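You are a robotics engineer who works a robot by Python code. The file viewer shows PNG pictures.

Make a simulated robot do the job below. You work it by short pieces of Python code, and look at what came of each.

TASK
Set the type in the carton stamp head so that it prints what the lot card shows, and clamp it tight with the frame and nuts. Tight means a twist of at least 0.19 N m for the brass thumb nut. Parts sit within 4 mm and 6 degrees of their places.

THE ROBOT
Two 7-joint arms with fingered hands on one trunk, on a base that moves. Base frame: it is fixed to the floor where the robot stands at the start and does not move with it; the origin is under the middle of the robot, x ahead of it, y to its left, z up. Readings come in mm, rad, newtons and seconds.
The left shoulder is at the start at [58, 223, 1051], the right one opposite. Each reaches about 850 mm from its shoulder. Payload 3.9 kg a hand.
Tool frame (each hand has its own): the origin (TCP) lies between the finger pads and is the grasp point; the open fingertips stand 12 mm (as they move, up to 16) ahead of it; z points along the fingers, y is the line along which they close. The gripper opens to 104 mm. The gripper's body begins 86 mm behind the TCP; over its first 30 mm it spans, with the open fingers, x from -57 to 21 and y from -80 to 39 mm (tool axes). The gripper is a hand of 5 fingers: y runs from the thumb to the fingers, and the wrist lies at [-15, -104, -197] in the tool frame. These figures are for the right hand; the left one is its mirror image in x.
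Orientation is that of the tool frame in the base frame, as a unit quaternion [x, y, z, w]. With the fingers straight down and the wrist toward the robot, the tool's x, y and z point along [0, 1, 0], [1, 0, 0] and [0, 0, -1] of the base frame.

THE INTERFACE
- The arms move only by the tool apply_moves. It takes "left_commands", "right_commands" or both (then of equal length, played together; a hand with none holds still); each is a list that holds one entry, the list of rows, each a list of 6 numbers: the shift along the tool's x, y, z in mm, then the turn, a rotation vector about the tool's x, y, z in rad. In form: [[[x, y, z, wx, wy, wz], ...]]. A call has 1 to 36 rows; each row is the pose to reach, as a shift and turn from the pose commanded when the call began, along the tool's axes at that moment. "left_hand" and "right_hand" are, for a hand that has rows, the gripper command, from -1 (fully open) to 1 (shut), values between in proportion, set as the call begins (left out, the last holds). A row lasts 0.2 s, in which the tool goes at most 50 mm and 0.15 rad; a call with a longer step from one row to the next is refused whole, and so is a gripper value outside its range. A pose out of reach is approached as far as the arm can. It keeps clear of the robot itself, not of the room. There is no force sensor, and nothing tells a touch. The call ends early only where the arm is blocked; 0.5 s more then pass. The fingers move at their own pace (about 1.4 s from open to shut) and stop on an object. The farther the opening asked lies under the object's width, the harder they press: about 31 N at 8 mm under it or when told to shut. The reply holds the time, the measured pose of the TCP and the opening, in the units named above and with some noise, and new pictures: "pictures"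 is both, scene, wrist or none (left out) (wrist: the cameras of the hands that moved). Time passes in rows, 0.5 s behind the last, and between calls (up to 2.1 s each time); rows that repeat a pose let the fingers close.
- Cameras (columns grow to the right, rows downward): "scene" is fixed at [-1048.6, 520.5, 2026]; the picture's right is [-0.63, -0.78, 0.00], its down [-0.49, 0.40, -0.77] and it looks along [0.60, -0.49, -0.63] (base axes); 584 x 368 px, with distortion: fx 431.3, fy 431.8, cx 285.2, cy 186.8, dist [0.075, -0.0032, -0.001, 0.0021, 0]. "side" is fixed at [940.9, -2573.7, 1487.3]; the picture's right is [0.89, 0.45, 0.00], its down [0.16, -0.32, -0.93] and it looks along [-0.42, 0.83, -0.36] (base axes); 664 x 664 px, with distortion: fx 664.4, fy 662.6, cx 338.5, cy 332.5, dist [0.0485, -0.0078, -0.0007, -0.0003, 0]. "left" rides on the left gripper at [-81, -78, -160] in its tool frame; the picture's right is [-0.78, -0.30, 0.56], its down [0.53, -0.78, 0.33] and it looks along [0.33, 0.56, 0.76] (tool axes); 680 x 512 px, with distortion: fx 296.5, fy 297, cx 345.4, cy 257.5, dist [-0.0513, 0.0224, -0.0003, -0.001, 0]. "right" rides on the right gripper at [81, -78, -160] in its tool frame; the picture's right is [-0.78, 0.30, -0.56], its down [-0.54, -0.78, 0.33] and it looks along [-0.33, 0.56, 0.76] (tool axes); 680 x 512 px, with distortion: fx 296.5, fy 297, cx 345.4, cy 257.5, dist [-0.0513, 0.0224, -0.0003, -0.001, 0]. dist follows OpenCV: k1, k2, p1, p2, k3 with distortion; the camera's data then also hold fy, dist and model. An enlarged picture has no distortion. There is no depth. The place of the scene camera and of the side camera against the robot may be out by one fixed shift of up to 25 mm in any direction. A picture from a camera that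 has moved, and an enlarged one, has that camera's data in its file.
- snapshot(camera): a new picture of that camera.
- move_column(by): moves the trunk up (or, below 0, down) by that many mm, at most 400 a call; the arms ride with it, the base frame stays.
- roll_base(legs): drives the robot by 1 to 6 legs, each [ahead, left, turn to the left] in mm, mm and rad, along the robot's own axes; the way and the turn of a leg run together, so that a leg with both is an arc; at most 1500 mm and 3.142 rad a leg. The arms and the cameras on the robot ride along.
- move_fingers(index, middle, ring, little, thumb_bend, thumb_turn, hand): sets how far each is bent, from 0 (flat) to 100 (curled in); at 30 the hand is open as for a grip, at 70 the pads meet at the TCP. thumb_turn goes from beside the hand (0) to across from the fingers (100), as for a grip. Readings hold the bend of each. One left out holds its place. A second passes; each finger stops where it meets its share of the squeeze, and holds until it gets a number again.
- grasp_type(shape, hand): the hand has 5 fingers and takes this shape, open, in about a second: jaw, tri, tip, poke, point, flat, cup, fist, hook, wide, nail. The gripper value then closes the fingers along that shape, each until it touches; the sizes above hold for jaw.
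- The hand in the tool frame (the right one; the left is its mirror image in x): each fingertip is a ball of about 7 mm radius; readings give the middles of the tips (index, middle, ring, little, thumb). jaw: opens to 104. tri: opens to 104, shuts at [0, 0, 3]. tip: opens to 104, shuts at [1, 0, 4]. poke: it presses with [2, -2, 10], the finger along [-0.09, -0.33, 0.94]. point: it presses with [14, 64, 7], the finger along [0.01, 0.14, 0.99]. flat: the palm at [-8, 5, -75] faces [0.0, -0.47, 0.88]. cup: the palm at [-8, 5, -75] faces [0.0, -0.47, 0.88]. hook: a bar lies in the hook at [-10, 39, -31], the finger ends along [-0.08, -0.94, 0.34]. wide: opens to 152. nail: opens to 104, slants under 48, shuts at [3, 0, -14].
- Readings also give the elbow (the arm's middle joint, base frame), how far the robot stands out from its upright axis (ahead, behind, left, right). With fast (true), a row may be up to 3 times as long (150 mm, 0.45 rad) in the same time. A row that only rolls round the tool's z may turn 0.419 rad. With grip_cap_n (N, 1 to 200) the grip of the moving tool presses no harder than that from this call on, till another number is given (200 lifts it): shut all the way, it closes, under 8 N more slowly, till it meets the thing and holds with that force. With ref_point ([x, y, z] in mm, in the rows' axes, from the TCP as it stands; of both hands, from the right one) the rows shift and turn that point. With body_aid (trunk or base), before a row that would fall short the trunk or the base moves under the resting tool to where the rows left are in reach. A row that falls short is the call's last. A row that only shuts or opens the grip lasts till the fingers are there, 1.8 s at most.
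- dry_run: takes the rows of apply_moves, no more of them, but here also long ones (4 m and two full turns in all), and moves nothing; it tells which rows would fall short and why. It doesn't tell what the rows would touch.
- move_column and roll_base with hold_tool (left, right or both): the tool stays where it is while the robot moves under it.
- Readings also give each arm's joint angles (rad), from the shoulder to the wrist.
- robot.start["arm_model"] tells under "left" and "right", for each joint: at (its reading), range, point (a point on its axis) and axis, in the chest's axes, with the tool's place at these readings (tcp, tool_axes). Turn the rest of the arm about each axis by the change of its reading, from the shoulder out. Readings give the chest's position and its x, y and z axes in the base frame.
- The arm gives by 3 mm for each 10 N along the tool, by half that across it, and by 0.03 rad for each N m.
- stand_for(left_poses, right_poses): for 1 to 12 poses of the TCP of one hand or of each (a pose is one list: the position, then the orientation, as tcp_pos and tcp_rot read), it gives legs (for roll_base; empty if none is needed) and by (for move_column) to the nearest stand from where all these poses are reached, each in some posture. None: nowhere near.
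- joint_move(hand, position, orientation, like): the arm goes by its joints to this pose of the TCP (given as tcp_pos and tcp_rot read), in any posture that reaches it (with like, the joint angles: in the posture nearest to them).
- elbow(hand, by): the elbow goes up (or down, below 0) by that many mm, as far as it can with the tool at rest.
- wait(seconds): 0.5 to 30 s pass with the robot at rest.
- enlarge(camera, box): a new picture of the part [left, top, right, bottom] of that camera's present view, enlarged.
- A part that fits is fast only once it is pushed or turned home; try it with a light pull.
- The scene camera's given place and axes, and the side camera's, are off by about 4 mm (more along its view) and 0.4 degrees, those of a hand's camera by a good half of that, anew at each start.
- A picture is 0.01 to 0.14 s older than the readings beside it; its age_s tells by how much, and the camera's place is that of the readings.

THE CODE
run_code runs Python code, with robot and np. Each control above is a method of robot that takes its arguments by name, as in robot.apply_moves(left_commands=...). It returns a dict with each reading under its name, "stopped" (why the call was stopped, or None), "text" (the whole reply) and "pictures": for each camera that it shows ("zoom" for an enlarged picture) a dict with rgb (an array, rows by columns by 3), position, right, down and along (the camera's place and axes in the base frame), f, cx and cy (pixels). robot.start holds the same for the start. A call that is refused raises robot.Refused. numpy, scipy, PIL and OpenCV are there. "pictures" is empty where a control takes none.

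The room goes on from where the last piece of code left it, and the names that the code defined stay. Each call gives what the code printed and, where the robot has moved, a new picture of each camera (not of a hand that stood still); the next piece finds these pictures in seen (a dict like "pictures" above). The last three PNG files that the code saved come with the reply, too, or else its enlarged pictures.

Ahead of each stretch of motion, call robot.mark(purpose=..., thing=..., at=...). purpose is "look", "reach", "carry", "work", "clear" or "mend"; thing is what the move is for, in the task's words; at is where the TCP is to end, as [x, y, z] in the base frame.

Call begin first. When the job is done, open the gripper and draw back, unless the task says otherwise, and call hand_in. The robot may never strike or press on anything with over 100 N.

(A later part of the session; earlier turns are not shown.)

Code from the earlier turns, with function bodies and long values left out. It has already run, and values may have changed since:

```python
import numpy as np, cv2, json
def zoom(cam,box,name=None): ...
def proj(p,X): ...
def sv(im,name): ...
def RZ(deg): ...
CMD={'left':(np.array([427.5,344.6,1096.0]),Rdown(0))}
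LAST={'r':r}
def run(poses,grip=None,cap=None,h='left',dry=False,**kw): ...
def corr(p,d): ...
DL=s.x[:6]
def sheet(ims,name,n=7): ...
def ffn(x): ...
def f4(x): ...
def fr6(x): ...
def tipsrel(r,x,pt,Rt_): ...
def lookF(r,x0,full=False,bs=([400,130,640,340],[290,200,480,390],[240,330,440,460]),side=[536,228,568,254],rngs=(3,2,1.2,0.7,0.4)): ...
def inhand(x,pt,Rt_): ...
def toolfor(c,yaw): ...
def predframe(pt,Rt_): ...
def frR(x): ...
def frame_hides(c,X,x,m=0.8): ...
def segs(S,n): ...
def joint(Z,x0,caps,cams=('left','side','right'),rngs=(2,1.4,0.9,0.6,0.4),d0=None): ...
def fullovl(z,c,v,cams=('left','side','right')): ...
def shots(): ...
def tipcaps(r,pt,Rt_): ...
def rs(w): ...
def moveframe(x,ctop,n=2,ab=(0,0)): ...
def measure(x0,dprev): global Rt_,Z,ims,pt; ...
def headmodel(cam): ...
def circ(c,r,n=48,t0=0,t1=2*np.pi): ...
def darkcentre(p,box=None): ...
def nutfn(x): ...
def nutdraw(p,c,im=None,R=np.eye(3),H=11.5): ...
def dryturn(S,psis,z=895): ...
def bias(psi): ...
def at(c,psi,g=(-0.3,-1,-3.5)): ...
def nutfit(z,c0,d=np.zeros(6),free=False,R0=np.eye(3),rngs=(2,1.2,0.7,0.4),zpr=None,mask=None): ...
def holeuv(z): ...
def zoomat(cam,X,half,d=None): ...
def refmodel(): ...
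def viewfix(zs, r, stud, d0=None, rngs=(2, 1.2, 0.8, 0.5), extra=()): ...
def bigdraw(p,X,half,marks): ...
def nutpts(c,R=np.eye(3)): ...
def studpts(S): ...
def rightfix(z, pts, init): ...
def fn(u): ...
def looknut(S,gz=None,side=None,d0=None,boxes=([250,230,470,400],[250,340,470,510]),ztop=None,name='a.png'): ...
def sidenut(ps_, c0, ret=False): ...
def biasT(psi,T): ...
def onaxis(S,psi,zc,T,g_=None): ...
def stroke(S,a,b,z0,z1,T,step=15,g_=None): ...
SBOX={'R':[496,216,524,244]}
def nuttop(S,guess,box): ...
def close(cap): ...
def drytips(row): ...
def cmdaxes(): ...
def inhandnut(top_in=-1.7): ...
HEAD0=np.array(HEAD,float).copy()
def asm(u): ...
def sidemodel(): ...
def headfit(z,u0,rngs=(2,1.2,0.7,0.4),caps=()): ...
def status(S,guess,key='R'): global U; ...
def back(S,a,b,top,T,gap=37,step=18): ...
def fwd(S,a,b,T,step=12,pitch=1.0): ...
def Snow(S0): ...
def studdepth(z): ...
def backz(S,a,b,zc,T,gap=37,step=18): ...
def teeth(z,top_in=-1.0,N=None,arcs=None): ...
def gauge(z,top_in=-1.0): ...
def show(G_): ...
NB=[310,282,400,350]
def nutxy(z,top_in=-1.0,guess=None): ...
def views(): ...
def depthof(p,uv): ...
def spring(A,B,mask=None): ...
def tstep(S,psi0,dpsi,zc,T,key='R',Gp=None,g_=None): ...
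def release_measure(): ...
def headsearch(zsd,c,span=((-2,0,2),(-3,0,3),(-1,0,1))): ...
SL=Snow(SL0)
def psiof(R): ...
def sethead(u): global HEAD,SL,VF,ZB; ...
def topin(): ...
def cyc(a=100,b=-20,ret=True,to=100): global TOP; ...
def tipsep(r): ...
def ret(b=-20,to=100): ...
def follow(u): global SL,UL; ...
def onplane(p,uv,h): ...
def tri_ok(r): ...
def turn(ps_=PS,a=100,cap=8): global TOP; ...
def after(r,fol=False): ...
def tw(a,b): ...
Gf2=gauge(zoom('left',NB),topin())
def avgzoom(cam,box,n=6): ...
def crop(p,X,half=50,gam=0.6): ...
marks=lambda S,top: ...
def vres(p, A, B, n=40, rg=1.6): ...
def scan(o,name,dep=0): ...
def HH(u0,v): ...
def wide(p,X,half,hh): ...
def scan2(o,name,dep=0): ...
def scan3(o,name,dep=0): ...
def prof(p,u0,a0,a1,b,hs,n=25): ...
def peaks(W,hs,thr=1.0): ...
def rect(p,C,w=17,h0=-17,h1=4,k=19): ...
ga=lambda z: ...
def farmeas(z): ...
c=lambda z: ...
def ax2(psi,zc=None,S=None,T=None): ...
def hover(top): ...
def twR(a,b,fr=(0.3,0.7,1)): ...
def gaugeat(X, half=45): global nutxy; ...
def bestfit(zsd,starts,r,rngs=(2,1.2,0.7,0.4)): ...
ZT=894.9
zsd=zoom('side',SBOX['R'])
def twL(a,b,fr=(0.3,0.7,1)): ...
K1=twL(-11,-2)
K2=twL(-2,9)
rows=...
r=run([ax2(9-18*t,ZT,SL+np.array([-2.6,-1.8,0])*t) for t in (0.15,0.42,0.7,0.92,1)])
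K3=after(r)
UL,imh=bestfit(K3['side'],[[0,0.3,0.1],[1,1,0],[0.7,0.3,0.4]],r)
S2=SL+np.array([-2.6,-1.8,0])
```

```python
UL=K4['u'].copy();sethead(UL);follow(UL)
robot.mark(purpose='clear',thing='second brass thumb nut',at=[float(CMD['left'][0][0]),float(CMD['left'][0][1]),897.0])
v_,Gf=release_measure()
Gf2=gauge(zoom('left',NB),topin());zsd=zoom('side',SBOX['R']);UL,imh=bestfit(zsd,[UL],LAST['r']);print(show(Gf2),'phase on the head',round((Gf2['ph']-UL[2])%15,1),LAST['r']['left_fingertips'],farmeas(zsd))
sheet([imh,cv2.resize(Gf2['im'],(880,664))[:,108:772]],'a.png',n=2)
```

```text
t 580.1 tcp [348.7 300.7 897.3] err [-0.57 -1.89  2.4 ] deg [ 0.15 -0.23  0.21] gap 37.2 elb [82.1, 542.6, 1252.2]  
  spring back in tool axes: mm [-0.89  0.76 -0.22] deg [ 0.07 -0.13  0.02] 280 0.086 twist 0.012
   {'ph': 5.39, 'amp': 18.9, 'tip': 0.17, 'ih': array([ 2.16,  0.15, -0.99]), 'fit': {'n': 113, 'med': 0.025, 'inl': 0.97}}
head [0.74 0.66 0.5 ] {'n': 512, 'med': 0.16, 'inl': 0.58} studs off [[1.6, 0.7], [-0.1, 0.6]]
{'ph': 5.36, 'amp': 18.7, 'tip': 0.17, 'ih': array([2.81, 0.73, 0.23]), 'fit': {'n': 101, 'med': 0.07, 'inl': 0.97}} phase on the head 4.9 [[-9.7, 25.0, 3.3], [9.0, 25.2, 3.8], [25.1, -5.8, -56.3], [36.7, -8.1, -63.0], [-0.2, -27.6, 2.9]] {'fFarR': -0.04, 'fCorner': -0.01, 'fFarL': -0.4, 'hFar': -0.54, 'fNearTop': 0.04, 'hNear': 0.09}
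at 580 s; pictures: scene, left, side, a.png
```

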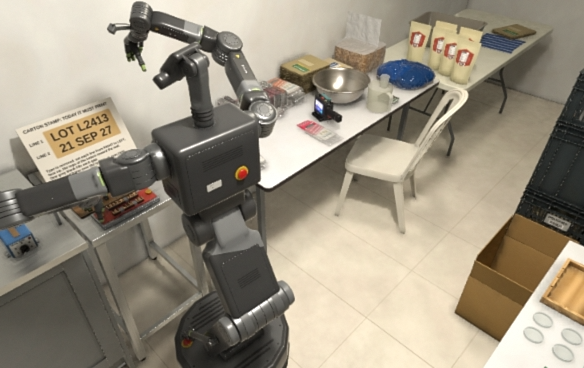

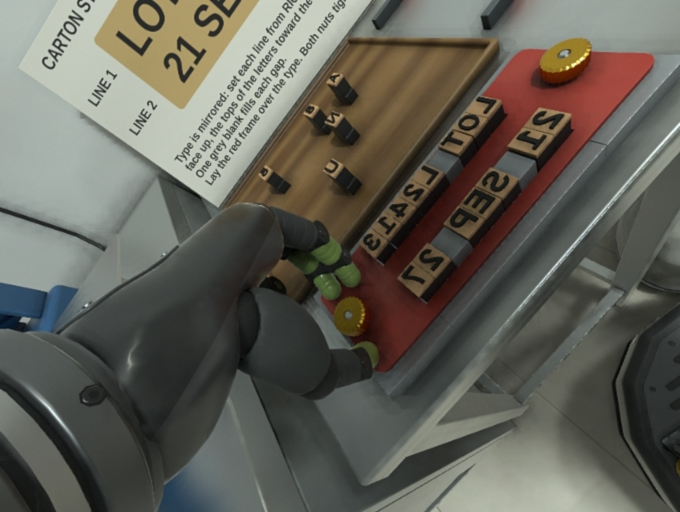

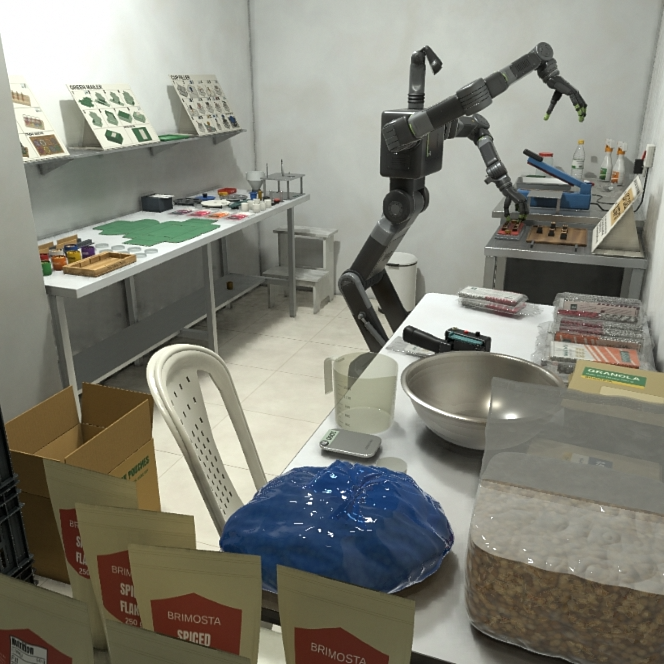

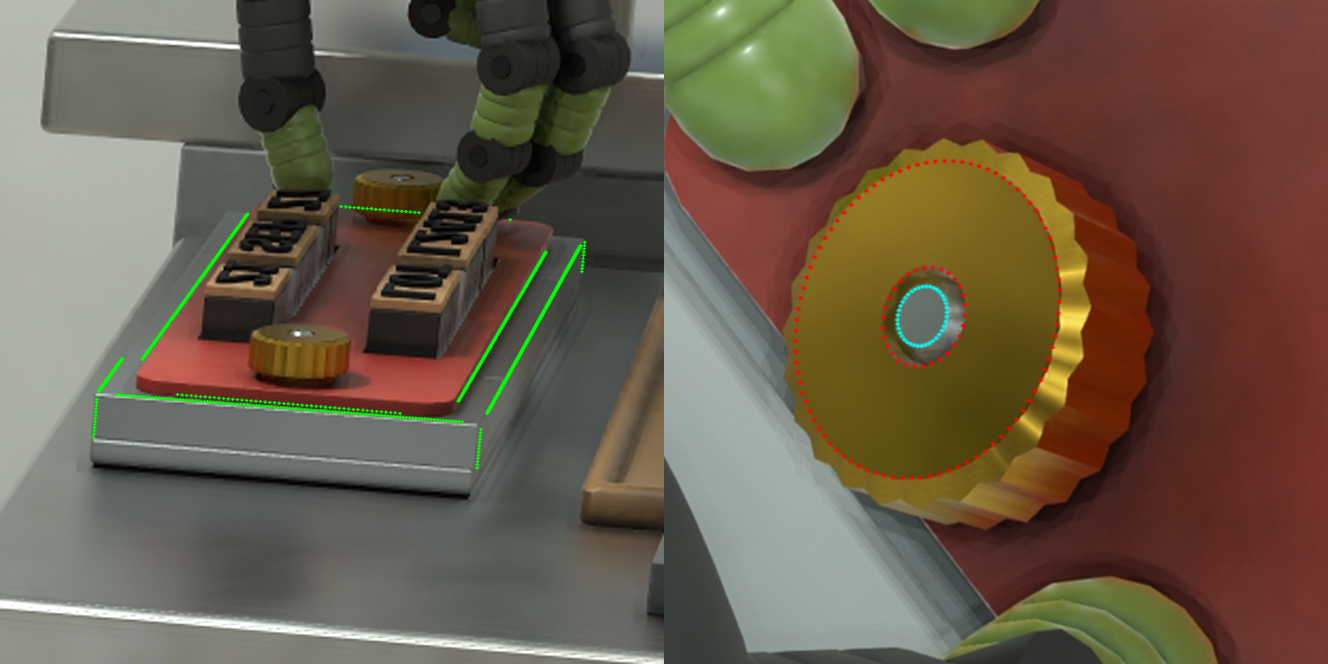

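```python
p0,R0=CMD['left'];pe=np.array([335,275,1020.])
robot.mark(purpose='clear',thing='stamp head',at=pe.tolist())
ps=[(p0+[0,0,6],R0),(p0+[0,0,17],R0),(p0+[0,0,32],R0)]
r=run(ps)
p1=ps[-1][0];ps=[(p1+(pe-p1)*t,R0) for t in (0.18,0.45,0.72,0.92,1)];assert run(ps,dry=True).startswith('every')
r=run(ps,grip=-1)
zsd=avgzoom('side',SBOX['R'],3);UL,imh=bestfit(zsd,[UL],r)
raw=robot.snapshot(camera='left')['pictures']['left'];uv=proj(corr(raw,DL),np.array([HH(UL,(0,0,15))]))[0]
zh=zoom('left',[uv[0]-170,uv[1]-128,uv[0]+170,uv[1]+128]);p=corr(zh,DL)
# the type face as it prints: seen from above, mirrored
bs=np.arange(-125,125,0.2);as_=np.arange(52,-52,-0.2);T,R_=asm(UL);X=T((np.stack(np.broadcast_arrays(as_[:,None],bs[None,:],0*bs[None,:]+18.5),-1).reshape(-1,3))@RZ(HEAD0[3]).T+HEAD0[:3])
m=proj(p,X).reshape(len(as_),len(bs),2).astype(np.float32);pr=cv2.remap(zh['rgb'],m[...,0],m[...,1],cv2.INTER_CUBIC)
sv(pr,'a.png');sv(zsd['rgb'],'b.png');sv(zoom('side',[480,190,640,270])['rgb'],'c.png')
```

```text
t 581.7 tcp [349.  301.3 929.8] err [-0.27 -1.29  2.9 ] deg [ 0.06 -0.3   0.21] gap 37.2 elb [65.7, 547.3, 1263.0]  
t 583.2 tcp [ 333.4  273.4 1023.1] err [-1.6 -1.6  3.1] deg [-0.17 -0.18  0.04] gap 96.0 elb [41.1, 550.4, 1272.5]  
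head [0.32 0.75 0.31] {'n': 503, 'med': 0.063, 'inl': 0.78} studs off [[0.9, 0.8], [-0.2, 0.7]]
at 585 s; pictures: scene, left, side, a.png, b.png, c.png
```

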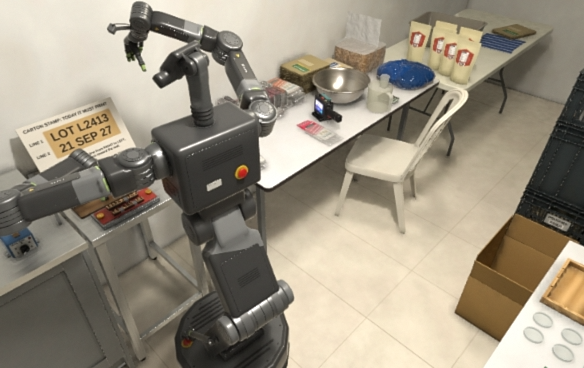

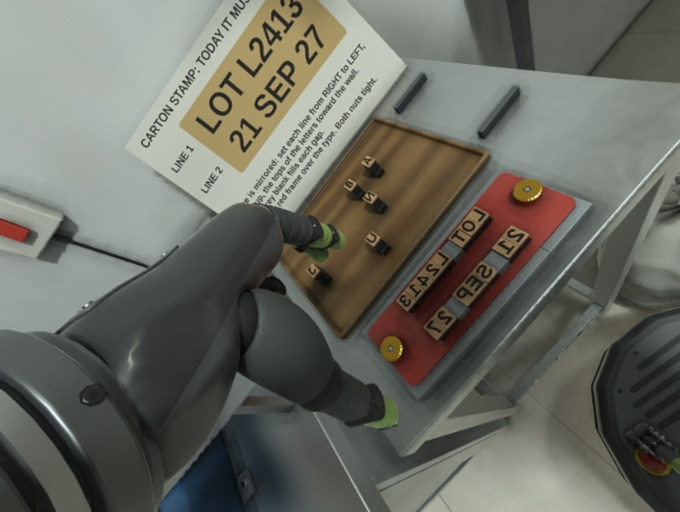

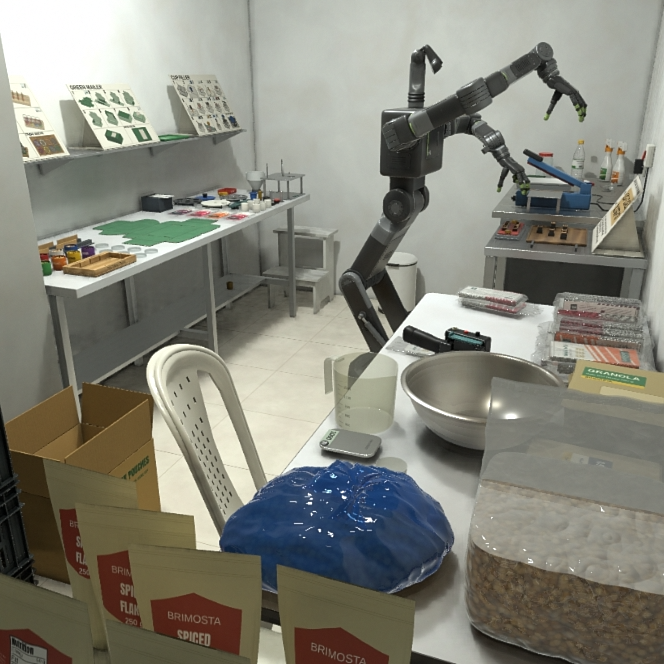

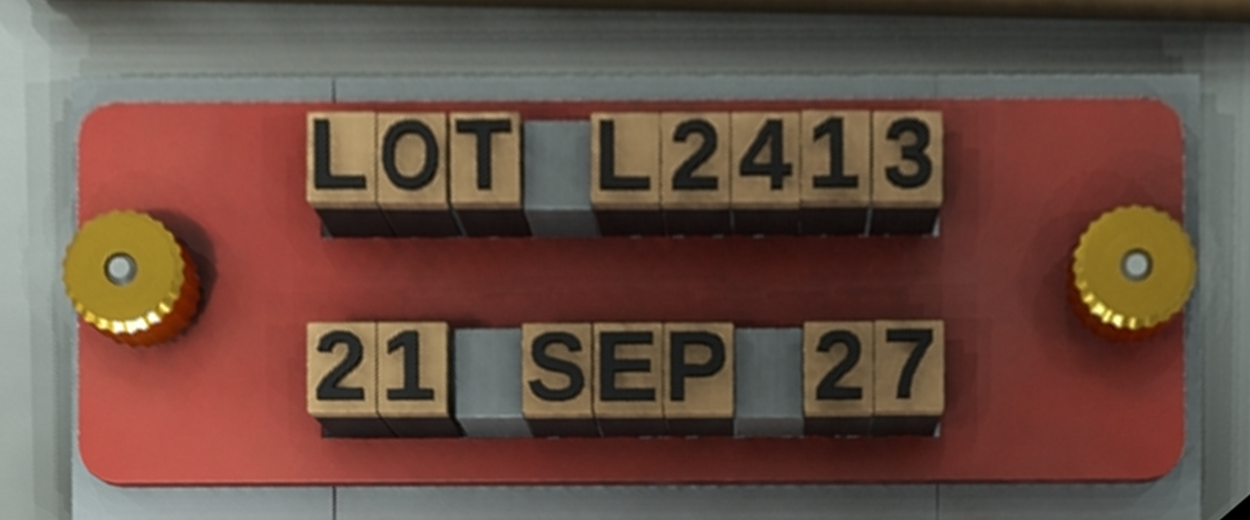

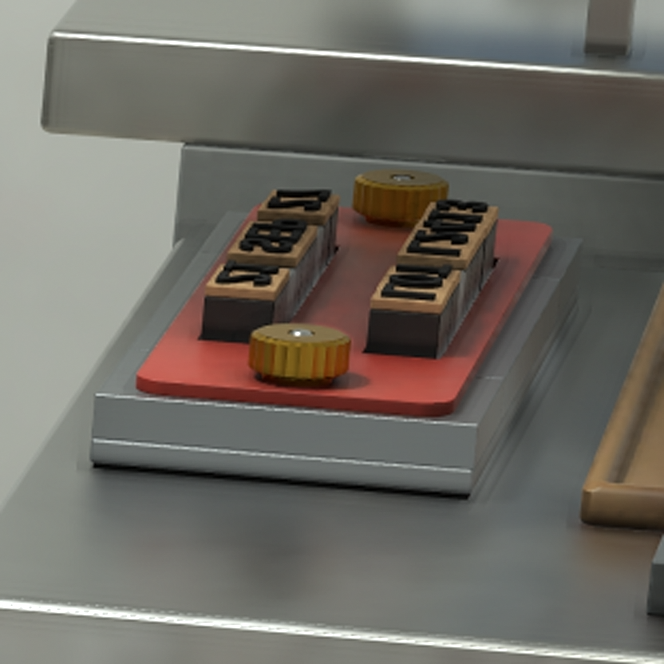

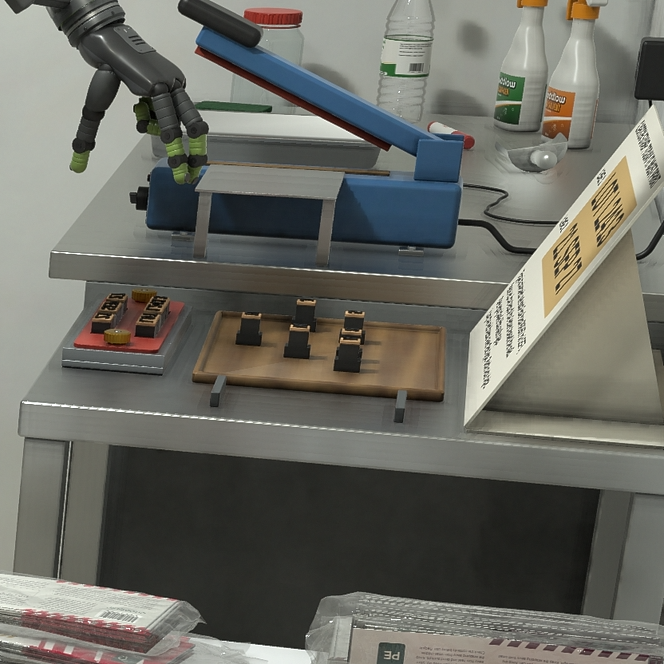

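Request:
hand_in()

```text
Handed in.
```

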